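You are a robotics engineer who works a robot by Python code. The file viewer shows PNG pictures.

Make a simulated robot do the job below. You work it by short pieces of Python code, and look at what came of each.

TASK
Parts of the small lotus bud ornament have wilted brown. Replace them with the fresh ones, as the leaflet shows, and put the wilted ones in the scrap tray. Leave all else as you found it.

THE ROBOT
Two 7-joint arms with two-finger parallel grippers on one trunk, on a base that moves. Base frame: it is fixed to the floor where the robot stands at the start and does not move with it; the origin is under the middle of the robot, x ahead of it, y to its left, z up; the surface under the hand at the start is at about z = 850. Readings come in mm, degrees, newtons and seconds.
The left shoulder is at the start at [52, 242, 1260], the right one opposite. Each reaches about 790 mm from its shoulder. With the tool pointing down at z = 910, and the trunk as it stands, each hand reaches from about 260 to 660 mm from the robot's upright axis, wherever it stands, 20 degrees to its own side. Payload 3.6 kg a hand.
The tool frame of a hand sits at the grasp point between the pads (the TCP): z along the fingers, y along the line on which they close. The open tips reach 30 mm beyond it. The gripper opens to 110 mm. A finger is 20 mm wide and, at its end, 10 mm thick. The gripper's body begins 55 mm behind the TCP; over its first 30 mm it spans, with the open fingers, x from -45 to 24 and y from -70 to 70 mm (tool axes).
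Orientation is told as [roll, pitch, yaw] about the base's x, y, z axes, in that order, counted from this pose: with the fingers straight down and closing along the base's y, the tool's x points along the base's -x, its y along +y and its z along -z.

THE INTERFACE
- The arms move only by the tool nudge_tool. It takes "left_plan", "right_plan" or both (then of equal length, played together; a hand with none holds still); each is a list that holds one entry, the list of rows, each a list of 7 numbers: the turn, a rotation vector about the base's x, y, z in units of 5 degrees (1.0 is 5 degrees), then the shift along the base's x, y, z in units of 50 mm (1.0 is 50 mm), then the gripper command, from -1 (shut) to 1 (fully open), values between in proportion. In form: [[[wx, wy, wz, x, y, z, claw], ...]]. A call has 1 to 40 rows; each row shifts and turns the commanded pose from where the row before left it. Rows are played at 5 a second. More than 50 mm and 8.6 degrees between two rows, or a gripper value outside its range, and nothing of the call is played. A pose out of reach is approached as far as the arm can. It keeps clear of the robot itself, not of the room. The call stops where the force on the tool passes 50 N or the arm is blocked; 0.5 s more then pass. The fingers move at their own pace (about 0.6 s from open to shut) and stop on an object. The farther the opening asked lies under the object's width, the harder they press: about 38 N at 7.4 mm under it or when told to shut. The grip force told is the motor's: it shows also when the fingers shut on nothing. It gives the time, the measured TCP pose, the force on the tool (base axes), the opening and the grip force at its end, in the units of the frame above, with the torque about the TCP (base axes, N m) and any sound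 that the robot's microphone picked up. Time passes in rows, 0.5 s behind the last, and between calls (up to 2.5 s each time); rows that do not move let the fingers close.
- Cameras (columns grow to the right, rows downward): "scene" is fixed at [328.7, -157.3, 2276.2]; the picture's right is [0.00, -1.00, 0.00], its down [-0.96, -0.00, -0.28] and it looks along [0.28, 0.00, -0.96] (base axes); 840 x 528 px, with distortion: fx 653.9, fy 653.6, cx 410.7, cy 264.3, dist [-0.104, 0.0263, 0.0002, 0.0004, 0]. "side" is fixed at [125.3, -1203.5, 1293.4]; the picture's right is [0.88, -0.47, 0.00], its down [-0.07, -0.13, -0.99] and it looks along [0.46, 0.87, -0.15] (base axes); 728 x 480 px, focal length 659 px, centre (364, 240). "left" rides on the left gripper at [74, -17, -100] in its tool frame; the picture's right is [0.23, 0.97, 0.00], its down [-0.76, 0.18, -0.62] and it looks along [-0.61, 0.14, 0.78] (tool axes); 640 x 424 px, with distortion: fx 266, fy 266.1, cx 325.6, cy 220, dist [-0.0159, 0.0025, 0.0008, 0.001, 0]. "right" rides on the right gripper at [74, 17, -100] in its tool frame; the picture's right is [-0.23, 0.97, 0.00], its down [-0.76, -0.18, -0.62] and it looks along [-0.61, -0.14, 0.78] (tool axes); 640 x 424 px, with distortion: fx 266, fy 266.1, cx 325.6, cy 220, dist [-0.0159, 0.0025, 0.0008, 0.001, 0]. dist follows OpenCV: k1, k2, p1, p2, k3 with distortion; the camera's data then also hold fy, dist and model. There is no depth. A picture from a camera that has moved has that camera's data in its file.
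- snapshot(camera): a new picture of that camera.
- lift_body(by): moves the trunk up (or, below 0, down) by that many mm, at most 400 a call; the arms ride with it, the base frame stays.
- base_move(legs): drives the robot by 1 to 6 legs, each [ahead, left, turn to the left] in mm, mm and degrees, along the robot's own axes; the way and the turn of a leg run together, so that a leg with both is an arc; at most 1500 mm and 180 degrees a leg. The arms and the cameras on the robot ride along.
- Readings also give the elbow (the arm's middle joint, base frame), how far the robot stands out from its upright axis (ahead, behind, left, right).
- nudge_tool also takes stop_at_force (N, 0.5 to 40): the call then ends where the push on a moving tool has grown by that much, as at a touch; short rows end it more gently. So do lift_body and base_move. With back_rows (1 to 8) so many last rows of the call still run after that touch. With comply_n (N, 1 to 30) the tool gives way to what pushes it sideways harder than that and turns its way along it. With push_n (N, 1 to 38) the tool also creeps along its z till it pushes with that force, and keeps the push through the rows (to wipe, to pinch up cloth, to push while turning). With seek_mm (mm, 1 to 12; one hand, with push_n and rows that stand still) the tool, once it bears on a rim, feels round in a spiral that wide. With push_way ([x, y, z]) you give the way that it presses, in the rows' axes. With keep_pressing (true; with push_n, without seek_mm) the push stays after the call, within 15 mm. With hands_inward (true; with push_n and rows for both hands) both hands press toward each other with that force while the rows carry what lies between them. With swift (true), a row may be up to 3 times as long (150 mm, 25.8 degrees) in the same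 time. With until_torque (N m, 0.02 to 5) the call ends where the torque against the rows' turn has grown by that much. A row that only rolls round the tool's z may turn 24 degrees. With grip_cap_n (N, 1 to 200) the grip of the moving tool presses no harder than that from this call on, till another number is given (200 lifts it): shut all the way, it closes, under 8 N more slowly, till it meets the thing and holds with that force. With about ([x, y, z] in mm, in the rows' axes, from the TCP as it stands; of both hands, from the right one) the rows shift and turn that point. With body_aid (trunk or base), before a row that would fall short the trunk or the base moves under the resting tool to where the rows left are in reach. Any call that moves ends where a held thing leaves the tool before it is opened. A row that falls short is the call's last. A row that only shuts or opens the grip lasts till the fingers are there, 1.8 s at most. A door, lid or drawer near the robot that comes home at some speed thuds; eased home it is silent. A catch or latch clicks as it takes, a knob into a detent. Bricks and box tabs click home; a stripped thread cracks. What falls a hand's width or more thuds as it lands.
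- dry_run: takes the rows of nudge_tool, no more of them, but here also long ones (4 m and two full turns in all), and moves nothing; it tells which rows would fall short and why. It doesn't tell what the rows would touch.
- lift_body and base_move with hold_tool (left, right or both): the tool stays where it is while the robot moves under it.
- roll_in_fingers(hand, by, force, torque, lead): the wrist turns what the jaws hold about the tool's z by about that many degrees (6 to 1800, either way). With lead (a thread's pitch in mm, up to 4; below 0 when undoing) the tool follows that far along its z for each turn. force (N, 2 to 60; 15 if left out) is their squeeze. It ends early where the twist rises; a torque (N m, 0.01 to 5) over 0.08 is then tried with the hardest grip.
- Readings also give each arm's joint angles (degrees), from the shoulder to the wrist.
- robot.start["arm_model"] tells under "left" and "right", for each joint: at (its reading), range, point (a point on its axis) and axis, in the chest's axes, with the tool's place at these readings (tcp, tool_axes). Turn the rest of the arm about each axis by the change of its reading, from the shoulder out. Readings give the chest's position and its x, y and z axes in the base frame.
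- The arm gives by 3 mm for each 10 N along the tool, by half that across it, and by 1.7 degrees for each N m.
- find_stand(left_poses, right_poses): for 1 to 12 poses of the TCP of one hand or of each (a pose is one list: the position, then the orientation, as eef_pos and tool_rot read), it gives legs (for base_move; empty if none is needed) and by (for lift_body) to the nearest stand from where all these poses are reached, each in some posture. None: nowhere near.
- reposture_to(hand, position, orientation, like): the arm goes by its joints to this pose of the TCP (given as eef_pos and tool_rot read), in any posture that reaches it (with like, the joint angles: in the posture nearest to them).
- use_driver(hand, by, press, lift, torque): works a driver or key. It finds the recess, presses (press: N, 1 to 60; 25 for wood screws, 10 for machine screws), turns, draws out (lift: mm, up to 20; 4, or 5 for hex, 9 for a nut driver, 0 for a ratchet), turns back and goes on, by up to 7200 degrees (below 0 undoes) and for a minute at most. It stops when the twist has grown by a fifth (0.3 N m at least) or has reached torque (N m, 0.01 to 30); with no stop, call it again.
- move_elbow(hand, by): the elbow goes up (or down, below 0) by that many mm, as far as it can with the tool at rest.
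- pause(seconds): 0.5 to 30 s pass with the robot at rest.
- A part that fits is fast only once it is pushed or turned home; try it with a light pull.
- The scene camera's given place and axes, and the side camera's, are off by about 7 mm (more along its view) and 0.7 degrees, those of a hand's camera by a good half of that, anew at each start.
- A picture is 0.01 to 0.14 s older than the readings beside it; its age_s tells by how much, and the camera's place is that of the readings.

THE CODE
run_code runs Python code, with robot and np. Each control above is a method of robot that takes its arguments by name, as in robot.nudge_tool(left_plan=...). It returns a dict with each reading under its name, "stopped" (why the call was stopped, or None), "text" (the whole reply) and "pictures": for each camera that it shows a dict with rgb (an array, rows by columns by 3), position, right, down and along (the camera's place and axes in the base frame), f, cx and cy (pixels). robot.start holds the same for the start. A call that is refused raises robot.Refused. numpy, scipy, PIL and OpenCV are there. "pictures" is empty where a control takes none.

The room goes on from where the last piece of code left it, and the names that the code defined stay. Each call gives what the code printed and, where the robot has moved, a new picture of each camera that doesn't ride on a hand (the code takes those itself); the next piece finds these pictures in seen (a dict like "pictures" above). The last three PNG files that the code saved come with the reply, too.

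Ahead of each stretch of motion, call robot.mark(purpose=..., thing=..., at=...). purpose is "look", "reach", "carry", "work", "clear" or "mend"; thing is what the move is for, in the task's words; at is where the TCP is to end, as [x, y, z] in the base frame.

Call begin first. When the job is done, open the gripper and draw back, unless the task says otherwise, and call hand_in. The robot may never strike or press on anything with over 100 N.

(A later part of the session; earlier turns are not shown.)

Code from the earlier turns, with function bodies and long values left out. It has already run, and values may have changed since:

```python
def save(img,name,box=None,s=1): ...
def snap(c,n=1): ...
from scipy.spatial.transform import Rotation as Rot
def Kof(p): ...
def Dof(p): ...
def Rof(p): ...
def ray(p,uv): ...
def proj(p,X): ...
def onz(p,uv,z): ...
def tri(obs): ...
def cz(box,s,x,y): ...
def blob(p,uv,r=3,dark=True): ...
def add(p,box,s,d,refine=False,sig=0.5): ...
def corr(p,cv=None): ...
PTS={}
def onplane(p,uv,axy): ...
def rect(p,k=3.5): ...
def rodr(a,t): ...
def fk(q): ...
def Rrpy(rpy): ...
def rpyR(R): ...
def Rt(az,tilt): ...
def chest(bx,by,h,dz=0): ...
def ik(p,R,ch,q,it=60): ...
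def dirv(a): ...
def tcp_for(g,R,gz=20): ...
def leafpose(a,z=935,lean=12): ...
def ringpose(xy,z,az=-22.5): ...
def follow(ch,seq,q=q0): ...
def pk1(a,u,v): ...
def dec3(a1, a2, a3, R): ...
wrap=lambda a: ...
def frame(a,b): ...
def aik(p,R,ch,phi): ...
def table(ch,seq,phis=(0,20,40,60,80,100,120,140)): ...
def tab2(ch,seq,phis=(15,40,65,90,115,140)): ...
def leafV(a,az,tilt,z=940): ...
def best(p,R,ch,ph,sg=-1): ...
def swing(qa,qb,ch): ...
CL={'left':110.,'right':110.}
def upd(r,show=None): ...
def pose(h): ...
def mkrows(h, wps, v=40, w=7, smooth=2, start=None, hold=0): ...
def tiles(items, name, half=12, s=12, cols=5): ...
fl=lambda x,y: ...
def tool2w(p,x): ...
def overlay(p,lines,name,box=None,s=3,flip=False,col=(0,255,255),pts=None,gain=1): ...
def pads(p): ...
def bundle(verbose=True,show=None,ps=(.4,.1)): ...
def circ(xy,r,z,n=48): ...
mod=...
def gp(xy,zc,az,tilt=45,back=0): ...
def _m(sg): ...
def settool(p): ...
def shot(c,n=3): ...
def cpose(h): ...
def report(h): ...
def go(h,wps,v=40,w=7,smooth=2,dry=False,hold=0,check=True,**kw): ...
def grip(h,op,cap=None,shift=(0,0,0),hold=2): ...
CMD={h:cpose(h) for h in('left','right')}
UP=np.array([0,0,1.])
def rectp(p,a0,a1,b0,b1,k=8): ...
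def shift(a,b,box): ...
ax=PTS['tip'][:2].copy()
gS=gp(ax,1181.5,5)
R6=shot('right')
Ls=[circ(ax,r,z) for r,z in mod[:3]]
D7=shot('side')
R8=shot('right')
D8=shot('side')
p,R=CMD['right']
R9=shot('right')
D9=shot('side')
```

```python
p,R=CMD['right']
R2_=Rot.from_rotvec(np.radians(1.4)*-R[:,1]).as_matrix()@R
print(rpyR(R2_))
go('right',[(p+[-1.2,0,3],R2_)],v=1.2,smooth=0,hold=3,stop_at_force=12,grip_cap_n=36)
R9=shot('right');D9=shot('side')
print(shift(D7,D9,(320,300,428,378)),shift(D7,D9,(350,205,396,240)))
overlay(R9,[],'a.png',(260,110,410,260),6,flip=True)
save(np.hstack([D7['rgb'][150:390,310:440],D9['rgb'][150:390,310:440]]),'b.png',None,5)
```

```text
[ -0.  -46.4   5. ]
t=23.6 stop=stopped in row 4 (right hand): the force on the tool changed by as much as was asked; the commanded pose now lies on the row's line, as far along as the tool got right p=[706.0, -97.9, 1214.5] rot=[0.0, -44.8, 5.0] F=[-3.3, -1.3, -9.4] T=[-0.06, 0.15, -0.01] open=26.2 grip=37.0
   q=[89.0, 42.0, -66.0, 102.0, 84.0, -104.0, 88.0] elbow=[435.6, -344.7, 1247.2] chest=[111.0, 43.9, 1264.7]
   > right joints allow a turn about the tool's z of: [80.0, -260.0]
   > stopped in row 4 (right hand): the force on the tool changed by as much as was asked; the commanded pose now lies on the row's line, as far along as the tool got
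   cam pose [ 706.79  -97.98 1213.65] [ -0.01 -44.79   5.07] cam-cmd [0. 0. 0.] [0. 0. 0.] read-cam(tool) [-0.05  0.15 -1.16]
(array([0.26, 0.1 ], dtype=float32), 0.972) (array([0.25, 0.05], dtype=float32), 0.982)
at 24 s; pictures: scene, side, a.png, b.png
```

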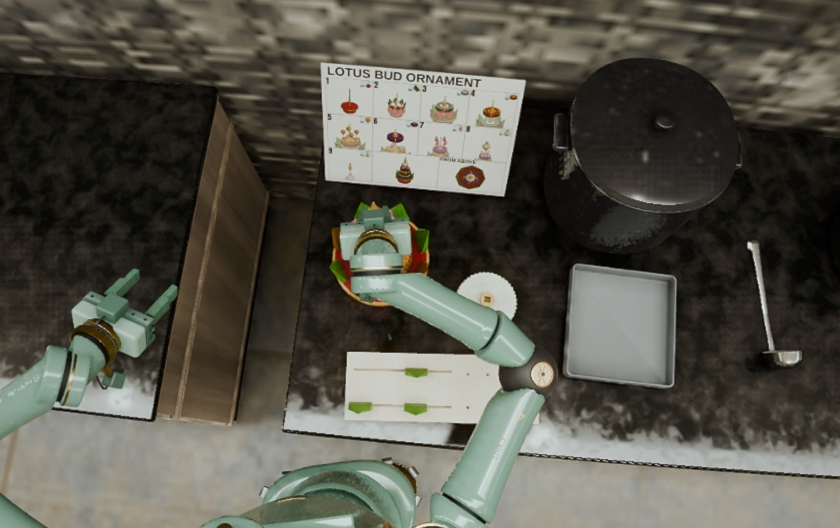

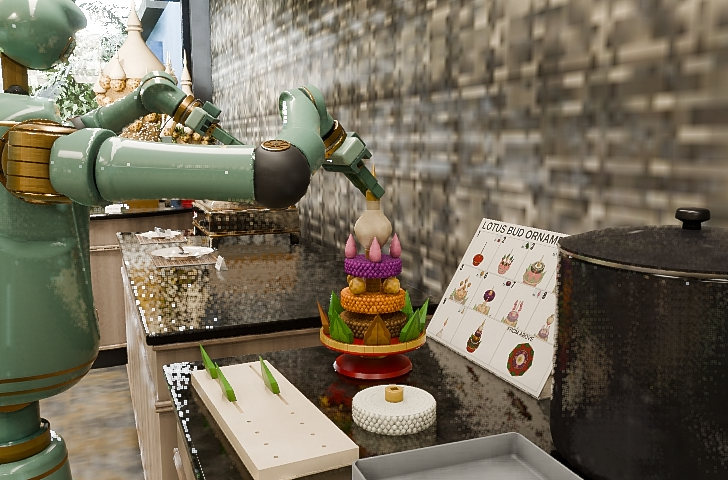

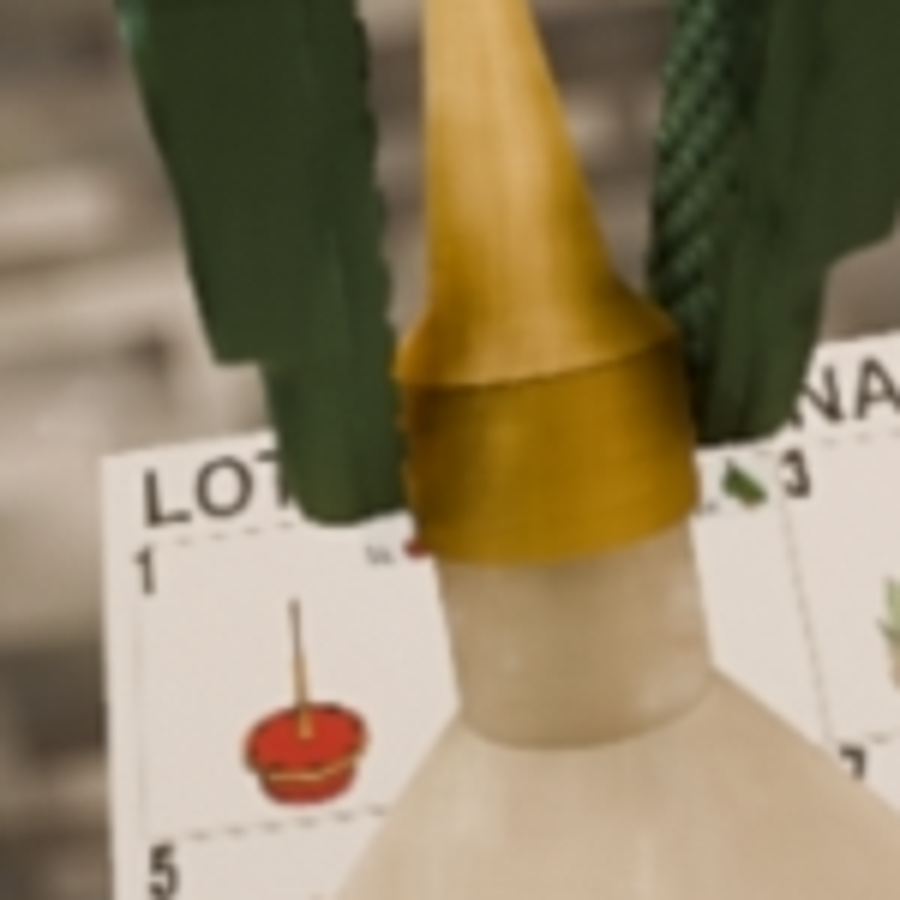

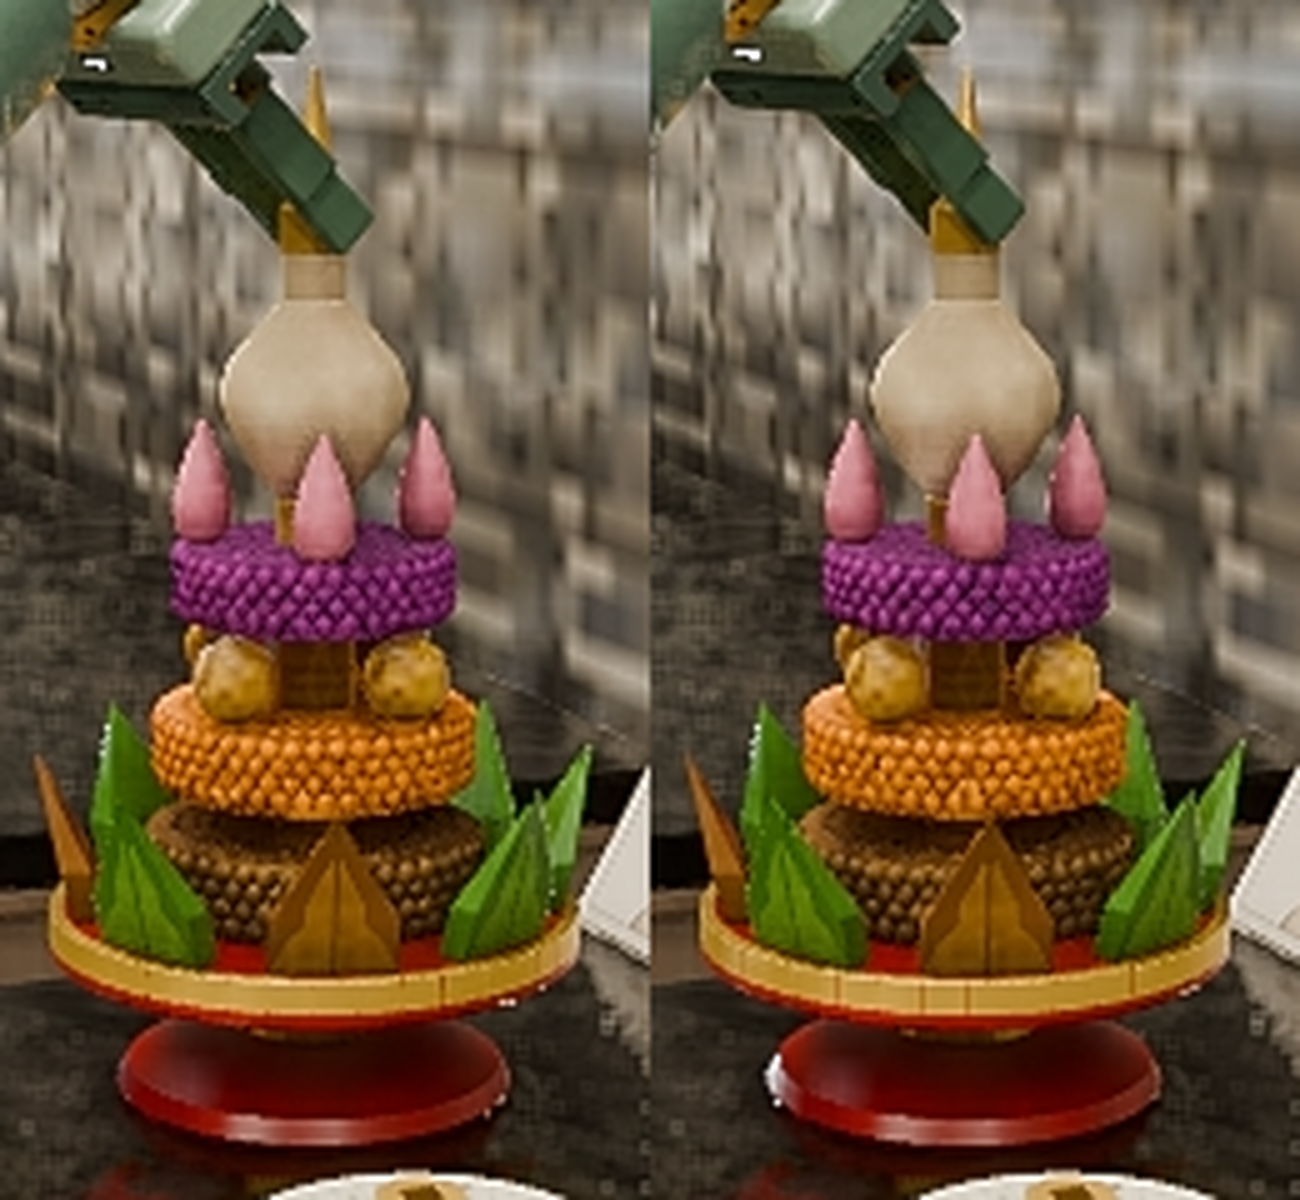

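```python
p,R=CMD['right']
R2_=Rot.from_rotvec(np.radians(0.8)*-R[:,1]).as_matrix()@R
go('right',[(p+[-2.5,-0.4,7],R2_)],v=2,smooth=0,hold=3)
R10=shot('right');D10=shot('side')
print(shift(D7,D10,(320,300,428,378)),shift(D7,D10,(350,205,396,240)))
overlay(R10,[],'a.png',(260,110,410,260),6,flip=True)
save(np.hstack([D7['rgb'][150:390,310:440],D10['rgb'][150:390,310:440]]),'b.png',None,5)
```

```text
t=25.1 stop=None right p=[706.2, -97.7, 1214.7] rot=[0.1, -44.7, 5.1] F=[-2.6, -0.4, -22.5] T=[-0.02, 0.36, -0.02] open=26.2 grip=37.2
   q=[89.0, 42.0, -66.0, 102.0, 84.0, -104.0, 88.0] elbow=[437.0, -344.5, 1248.4] chest=[113.2, 43.1, 1264.2]
   > right joints allow a turn about the tool's z of: [80.0, -260.0]
   cam pose [ 707.5   -97.74 1213.37] [  0.06 -44.54   4.95] cam-cmd [ 3.2   0.64 -7.27] [-0.04  1.06 -0.08] read-cam(tool) [-0.01  0.15 -1.85]
(array([0.28, 0.01], dtype=float32), 0.976) (array([0.34, 0.03], dtype=float32), 0.974)
at 25 s; pictures: scene, side, a.png, b.png
```

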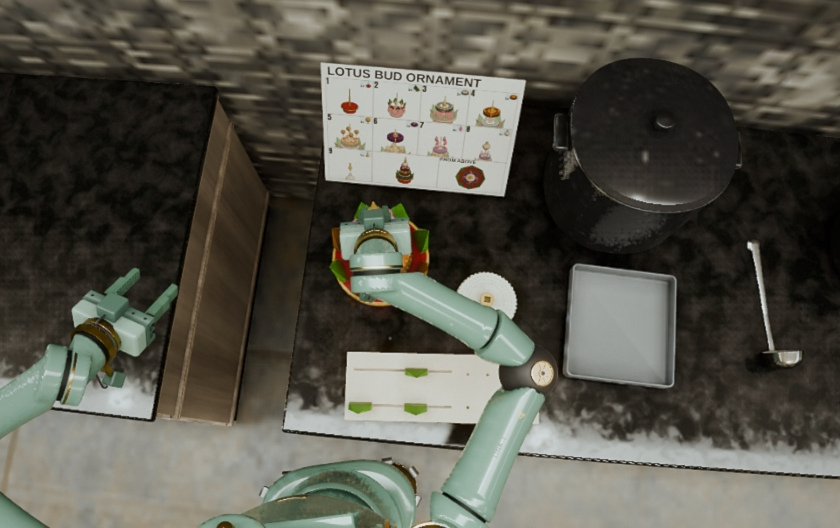

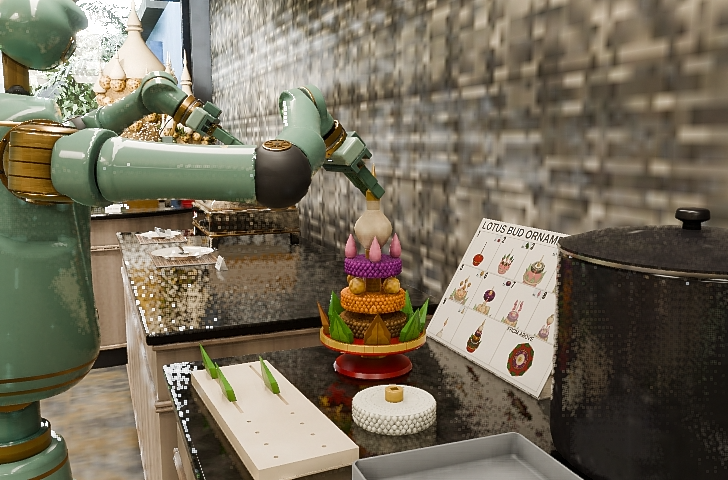

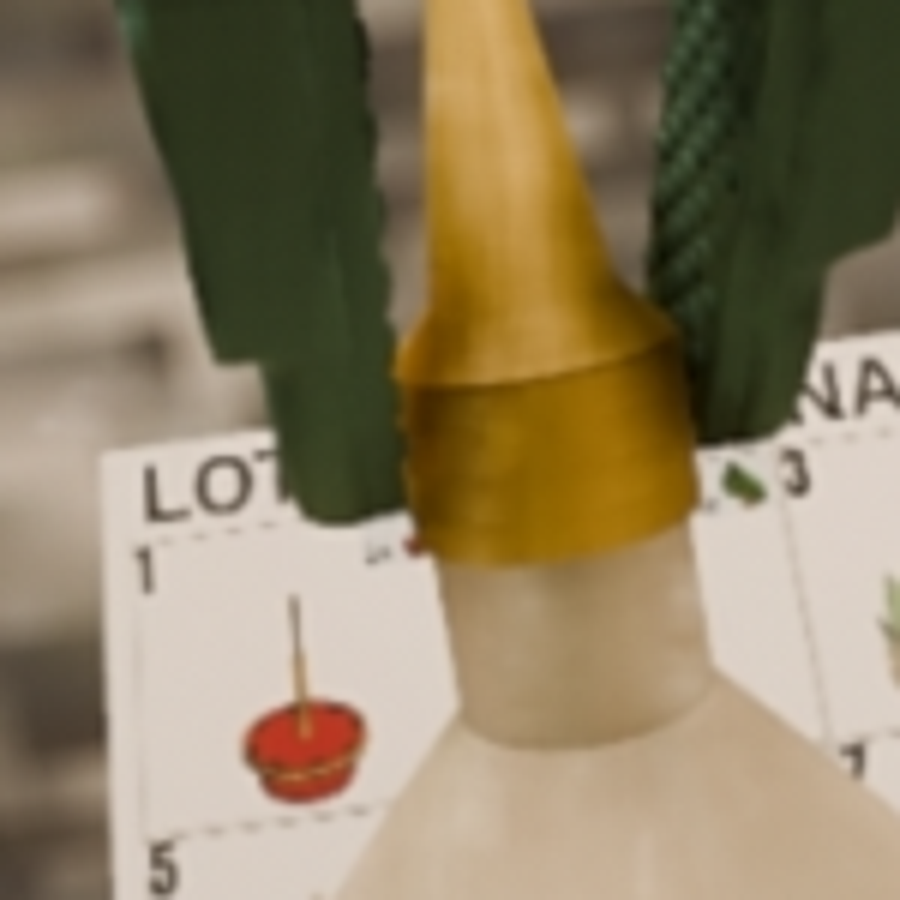

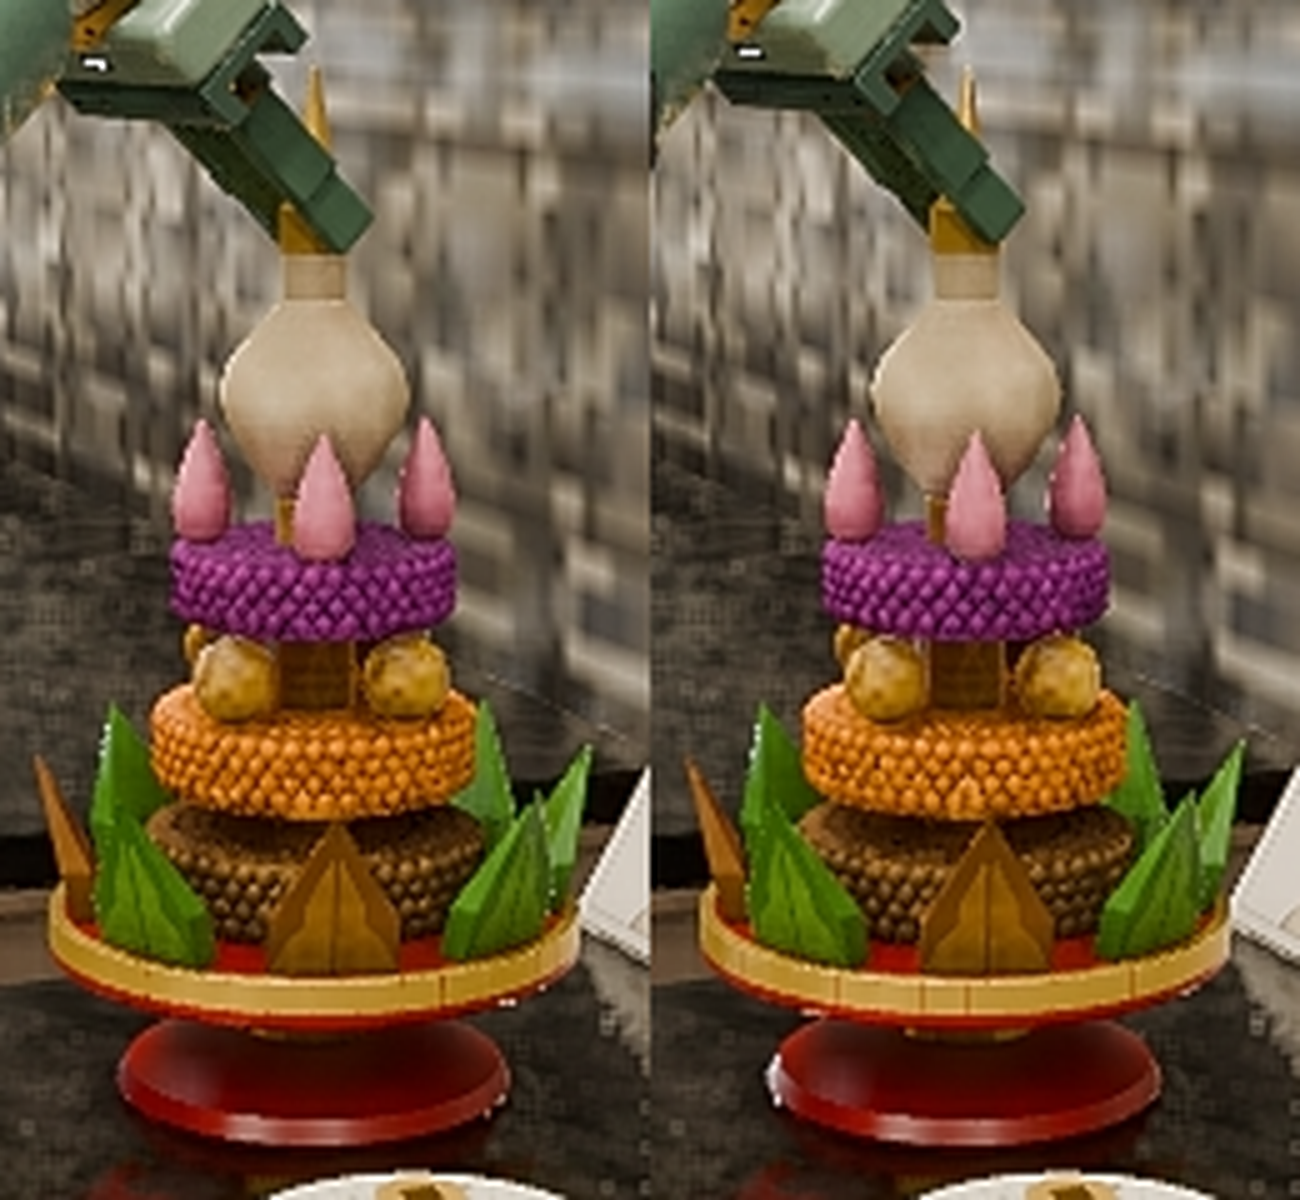

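```python
p,R=CMD['right']
R2_=Rot.from_rotvec(np.radians(0.5)*-R[:,1]).as_matrix()@R
go('right',[(p+[-1.5,0,4.5],R2_)],v=1.7,smooth=0,hold=3)
R11=shot('right');D11=shot('side')
print(shift(D7,D11,(320,300,428,378)),shift(D7,D11,(350,205,396,240)))
overlay(R11,[],'a.png',(260,110,410,260),6,flip=True)
save(np.hstack([D7['rgb'][150:390,310:440],D11['rgb'][150:390,310:440]]),'b.png',None,5)
```

```text
t=26.4 stop=None right p=[706.2, -98.5, 1218.7] rot=[0.0, -44.9, 5.0] F=[-0.2, 0.2, -23.3] T=[-0.05, 0.37, -0.01] open=26.7 grip=36.9
   q=[89.0, 42.0, -66.0, 102.0, 84.0, -105.0, 88.0] elbow=[435.2, -344.6, 1254.0] chest=[113.7, 43.3, 1264.2]
   > right joints allow a turn about the tool's z of: [80.0, -260.0]
   cam pose [ 706.81  -96.95 1217.01] [  0.06 -44.88   4.94] cam-cmd [ 4.02  1.43 -8.14] [-0.06  1.22 -0.09] read-cam(tool) [-0.67 -1.49 -1.72]
(array([0.35, 0.11], dtype=float32), 0.972) (array([ 0.25, -0.05], dtype=float32), 0.982)
at 26 s; pictures: scene, side, a.png, b.png
```

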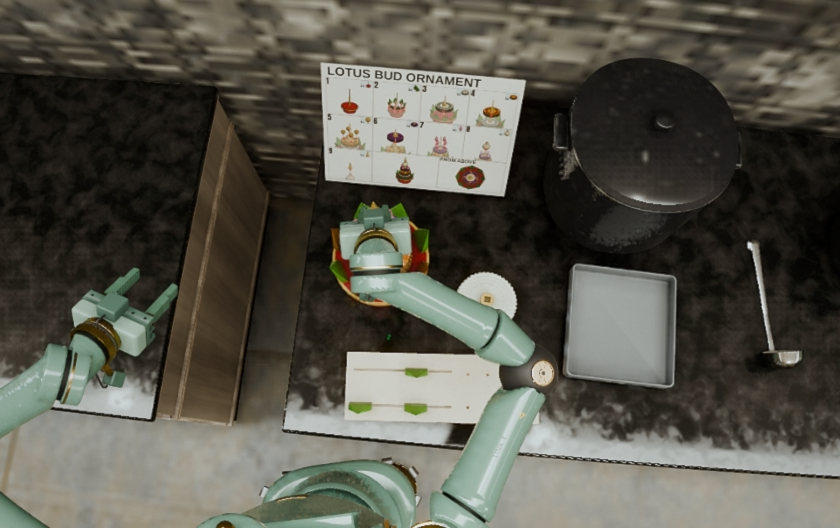

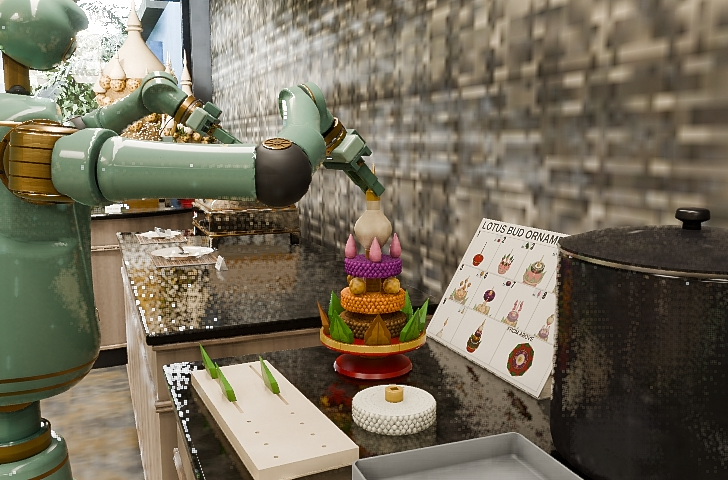

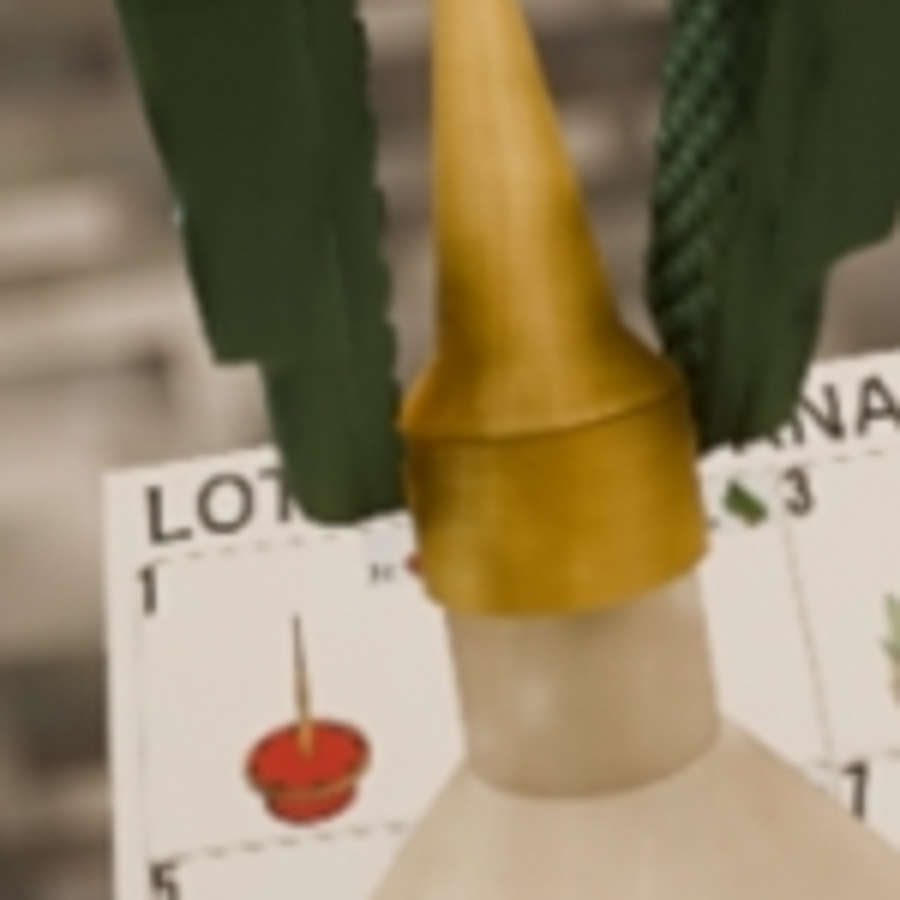

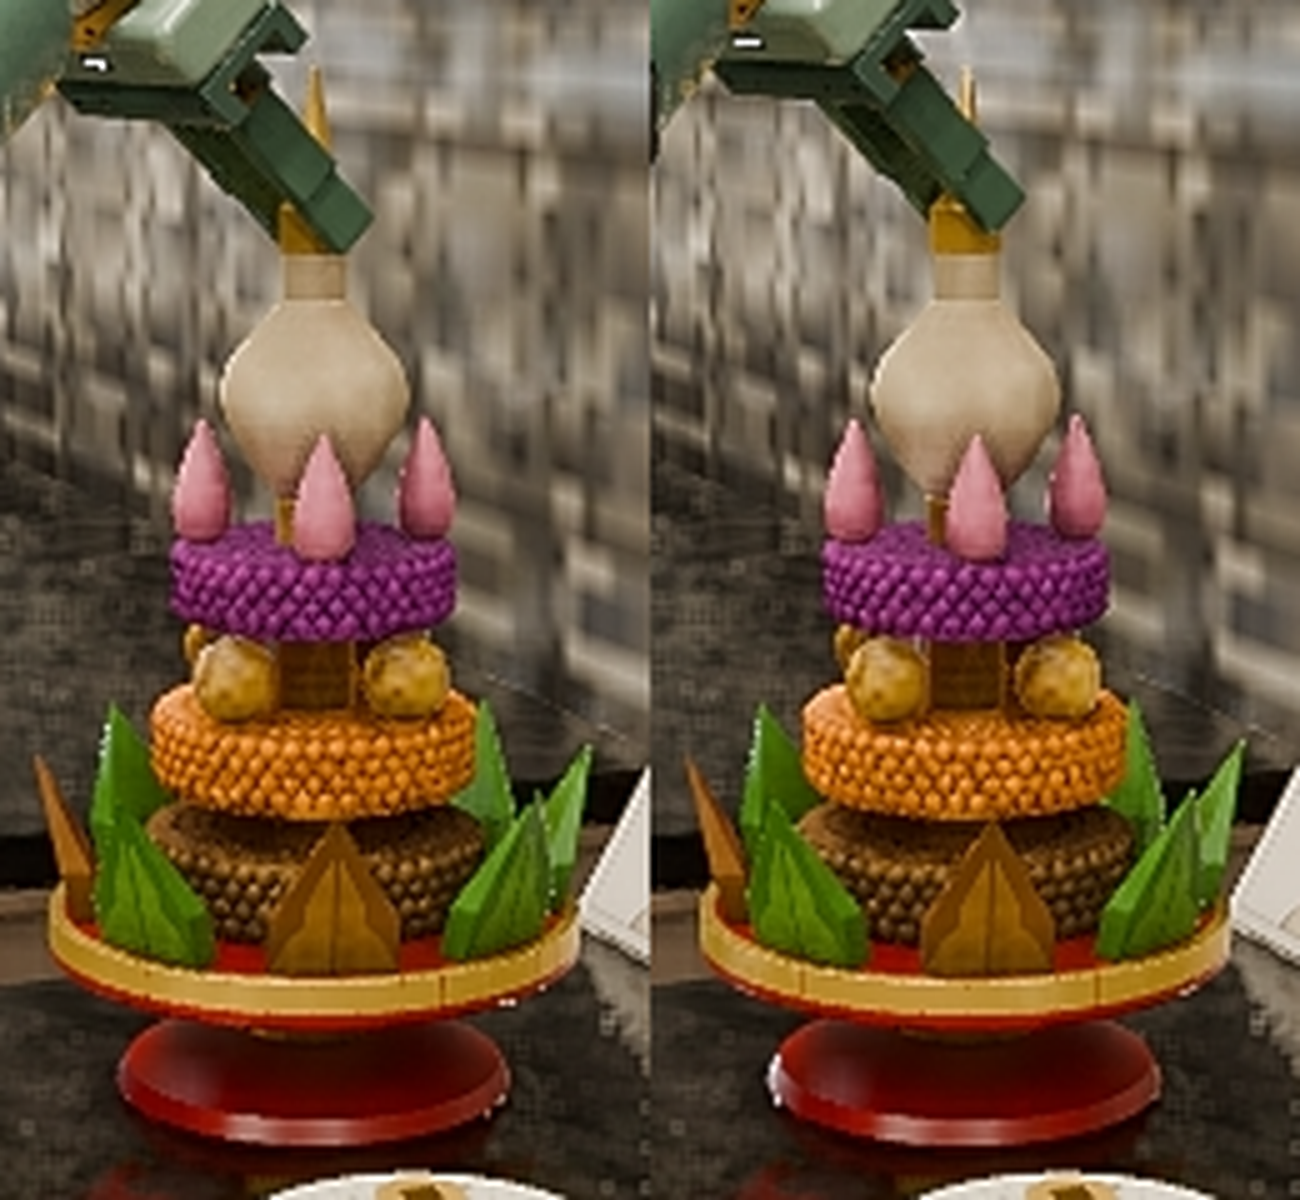

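```python
p,R=CMD['right']
R2_=Rot.from_rotvec(np.radians(1.3)*R[:,1]).as_matrix()@R
go('right',[(p+[3.5,0.2,-11],R2_)],v=6,smooth=0,hold=3)
pc,Rc_=cpose('right'); pr,Rr=pose('right'); CMD['right']=((pc+pr)/2,Rc_)
D12=shot('side');R12=shot('right')
def turn_about(P,xy,deg,dz=0):
    Rz=Rot.from_euler('z',deg,degrees=True).as_matrix(); c=np.r_[xy,0]
    return c+Rz@(P[0]-c)+dz*UP,Rz@P[1]
ax=np.array([722.9,-97.2])
robot.mark(purpose='work',thing='gold spire',at=turn_about(CMD['right'],ax,8)[0].tolist())
go('right',[turn_about(CMD['right'],ax,a) for a in (2,4,6,8)],w=2,smooth=0,hold=2,until_torque=0.35)
R13=shot('right');D13=shot('side')
print(shift(D12,D13,(320,300,428,378)),shift(D12,D13,(350,205,396,240)))
save(np.hstack([R12['rgb'][60:260,260:410][::-1,::-1],R13['rgb'][60:260,260:410][::-1,::-1]]),'a.png',None,5)
save(np.hstack([D12['rgb'][150:390,310:440],D13['rgb'][150:390,310:440]]),'b.png',None,5)
```

```text
t=27.5 stop=None right p=[706.0, -98.5, 1218.6] rot=[0.0, -45.5, 5.0] F=[0.5, -1.5, 4.7] T=[-0.07, -0.03, 0.01] open=26.4 grip=37.2
   q=[89.0, 42.0, -66.0, 102.0, 83.0, -104.0, 88.0] elbow=[434.6, -343.3, 1249.8] chest=[111.0, 44.4, 1265.3]
   > right joints allow a turn about the tool's z of: [80.0, -260.0]
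   cam pose [ 705.6   -98.3  1217.42] [ -0.16 -45.46   5.09] cam-cmd [-0.69 -0.12  3.27] [-0.05 -0.67 -0.09] read-cam(tool) [-1.11 -0.24 -0.56]
t=29.0 stop=None right p=[705.5, -100.2, 1216.6] rot=[-0.1, -45.1, 12.9] F=[0.4, 1.0, 3.5] T=[-0.02, -0.05, -0.09] open=26.4 grip=36.6
   q=[87.0, 44.0, -63.0, 102.0, 85.0, -98.0, 76.0] elbow=[429.4, -351.8, 1242.9] chest=[111.1, 44.8, 1265.2]
   > right joints allow a turn about the tool's z of: [90.0, -240.0]
   cam pose [ 706.2   -99.37 1217.95] [  0.1  -45.22  12.82] cam-cmd [ 0.07  1.4  -0.06] [ 0.12  0.27 -0.09] read-cam(tool) [ 1.57 -0.66  0.33]
(array([ 0.02, -0.  ], dtype=float32), 0.996) (array([ 0.01, -0.01], dtype=float32), 0.998)
at 29 s; pictures: scene, side, a.png, b.png
```

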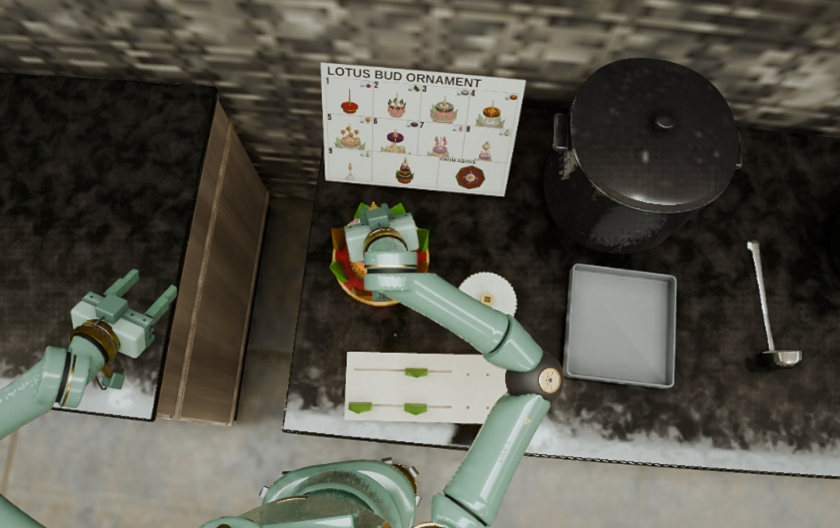

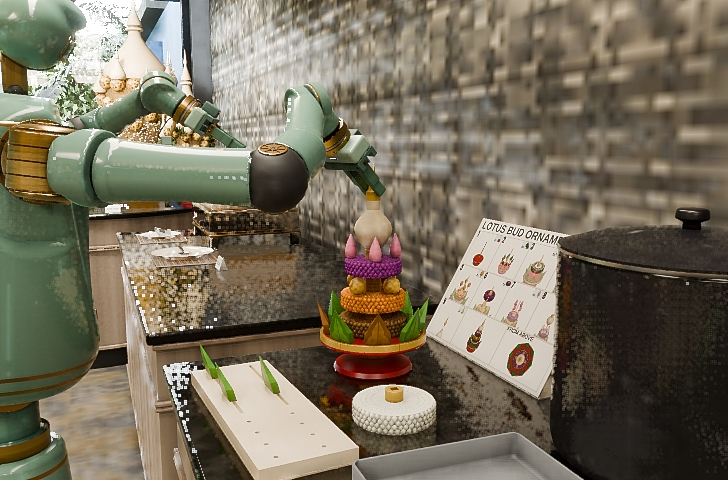

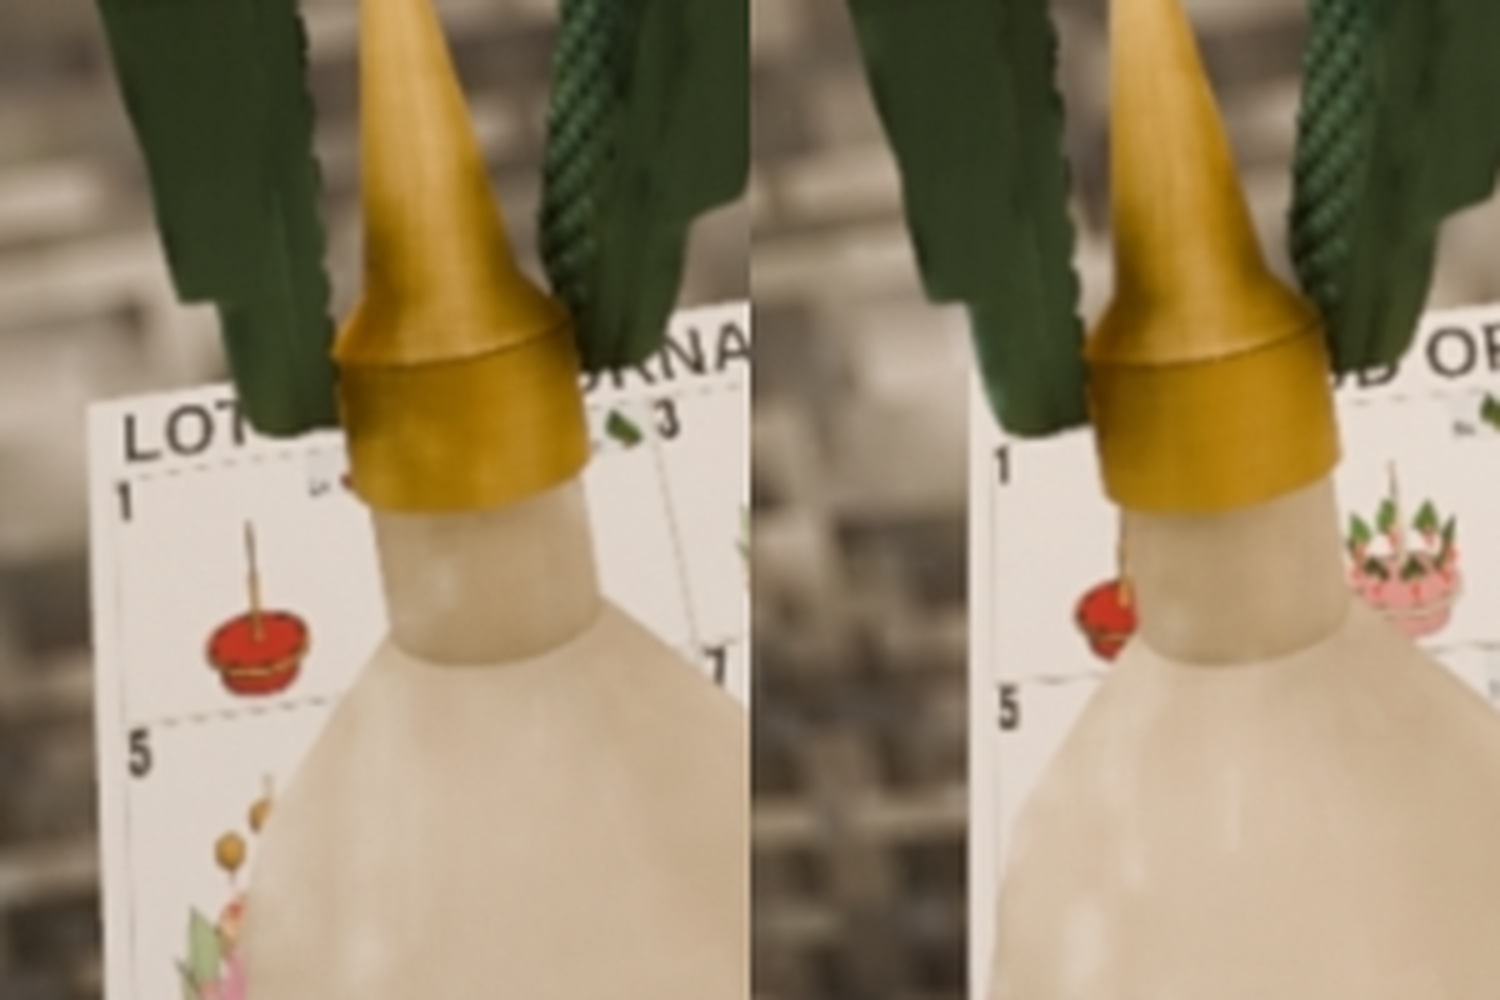

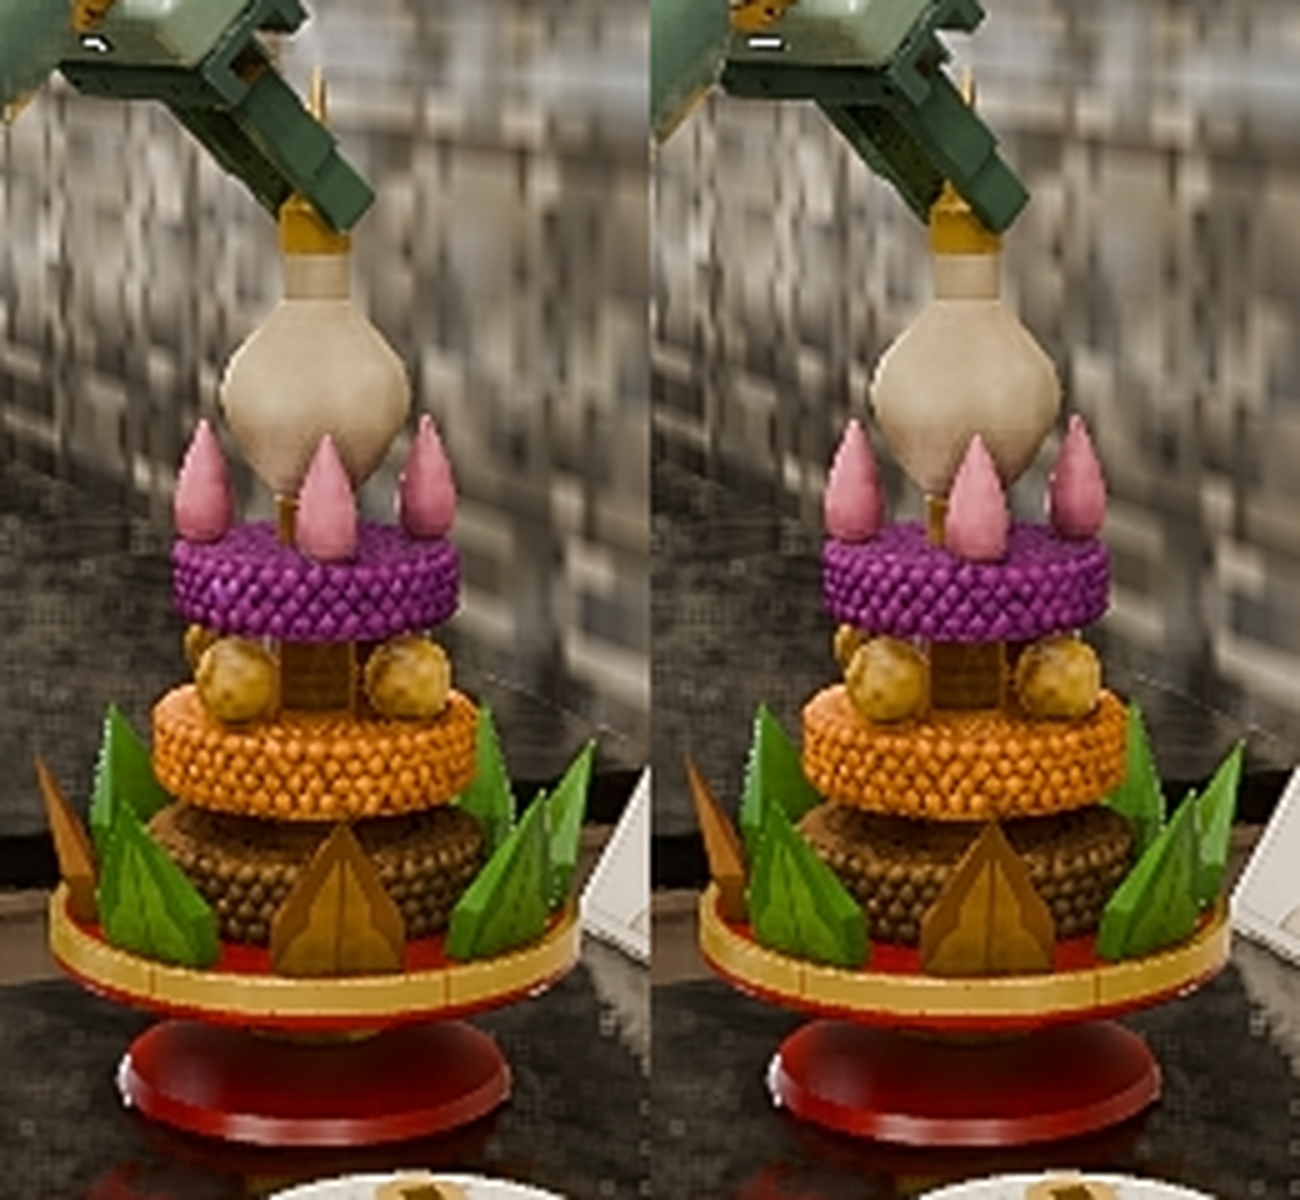

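```python
save(np.clip(np.abs(R12['rgb'].astype(int)-R13['rgb'])*4,0,255)[60:260,260:410][::-1,::-1],'c.png',None,4)
P0=CMD['right']
robot.mark(purpose='work',thing='gold spire',at=turn_about(P0,ax,42,4)[0].tolist())
go('right',[turn_about(P0,ax,a,min(4,a/4)) for a in np.arange(6,43,6)],w=4,smooth=1,hold=2,until_torque=0.2)
R14=shot('right');D14=shot('side')
print(shift(D12,D14,(320,300,428,378)))
save(np.hstack([R13['rgb'][60:260,260:410][::-1,::-1],R14['rgb'][60:260,260:410][::-1,::-1]]),'a.png',None,5)
save(np.hstack([D12['rgb'][150:390,310:440],D14['rgb'][150:390,310:440]]),'b.png',None,5)
```

```text
t=32.0 stop=None right p=[712.7, -110.0, 1217.3] rot=[-0.1, -44.9, 55.4] F=[3.5, 3.6, 1.8] T=[0.07, -0.07, -0.05] open=26.4 grip=37.1
   q=[81.0, 46.0, -51.0, 86.0, 113.0, -88.0, 12.0] elbow=[418.9, -367.9, 1223.3] chest=[111.5, 45.4, 1265.0]
   > right joints allow a turn about the tool's z of: [170.0, -190.0]
   cam pose [ 712.78 -108.3  1218.29] [ -0.04 -44.9   55.3 ] cam-cmd [-0.04  2.77 -3.72] [-0.41  0.39  0.29] read-cam(tool) [ 1.72 -0.9  -0.32]
(array([0.08, 0.  ], dtype=float32), 0.989)
at 32 s; pictures: scene, side, c.png, a.png, b.png
```

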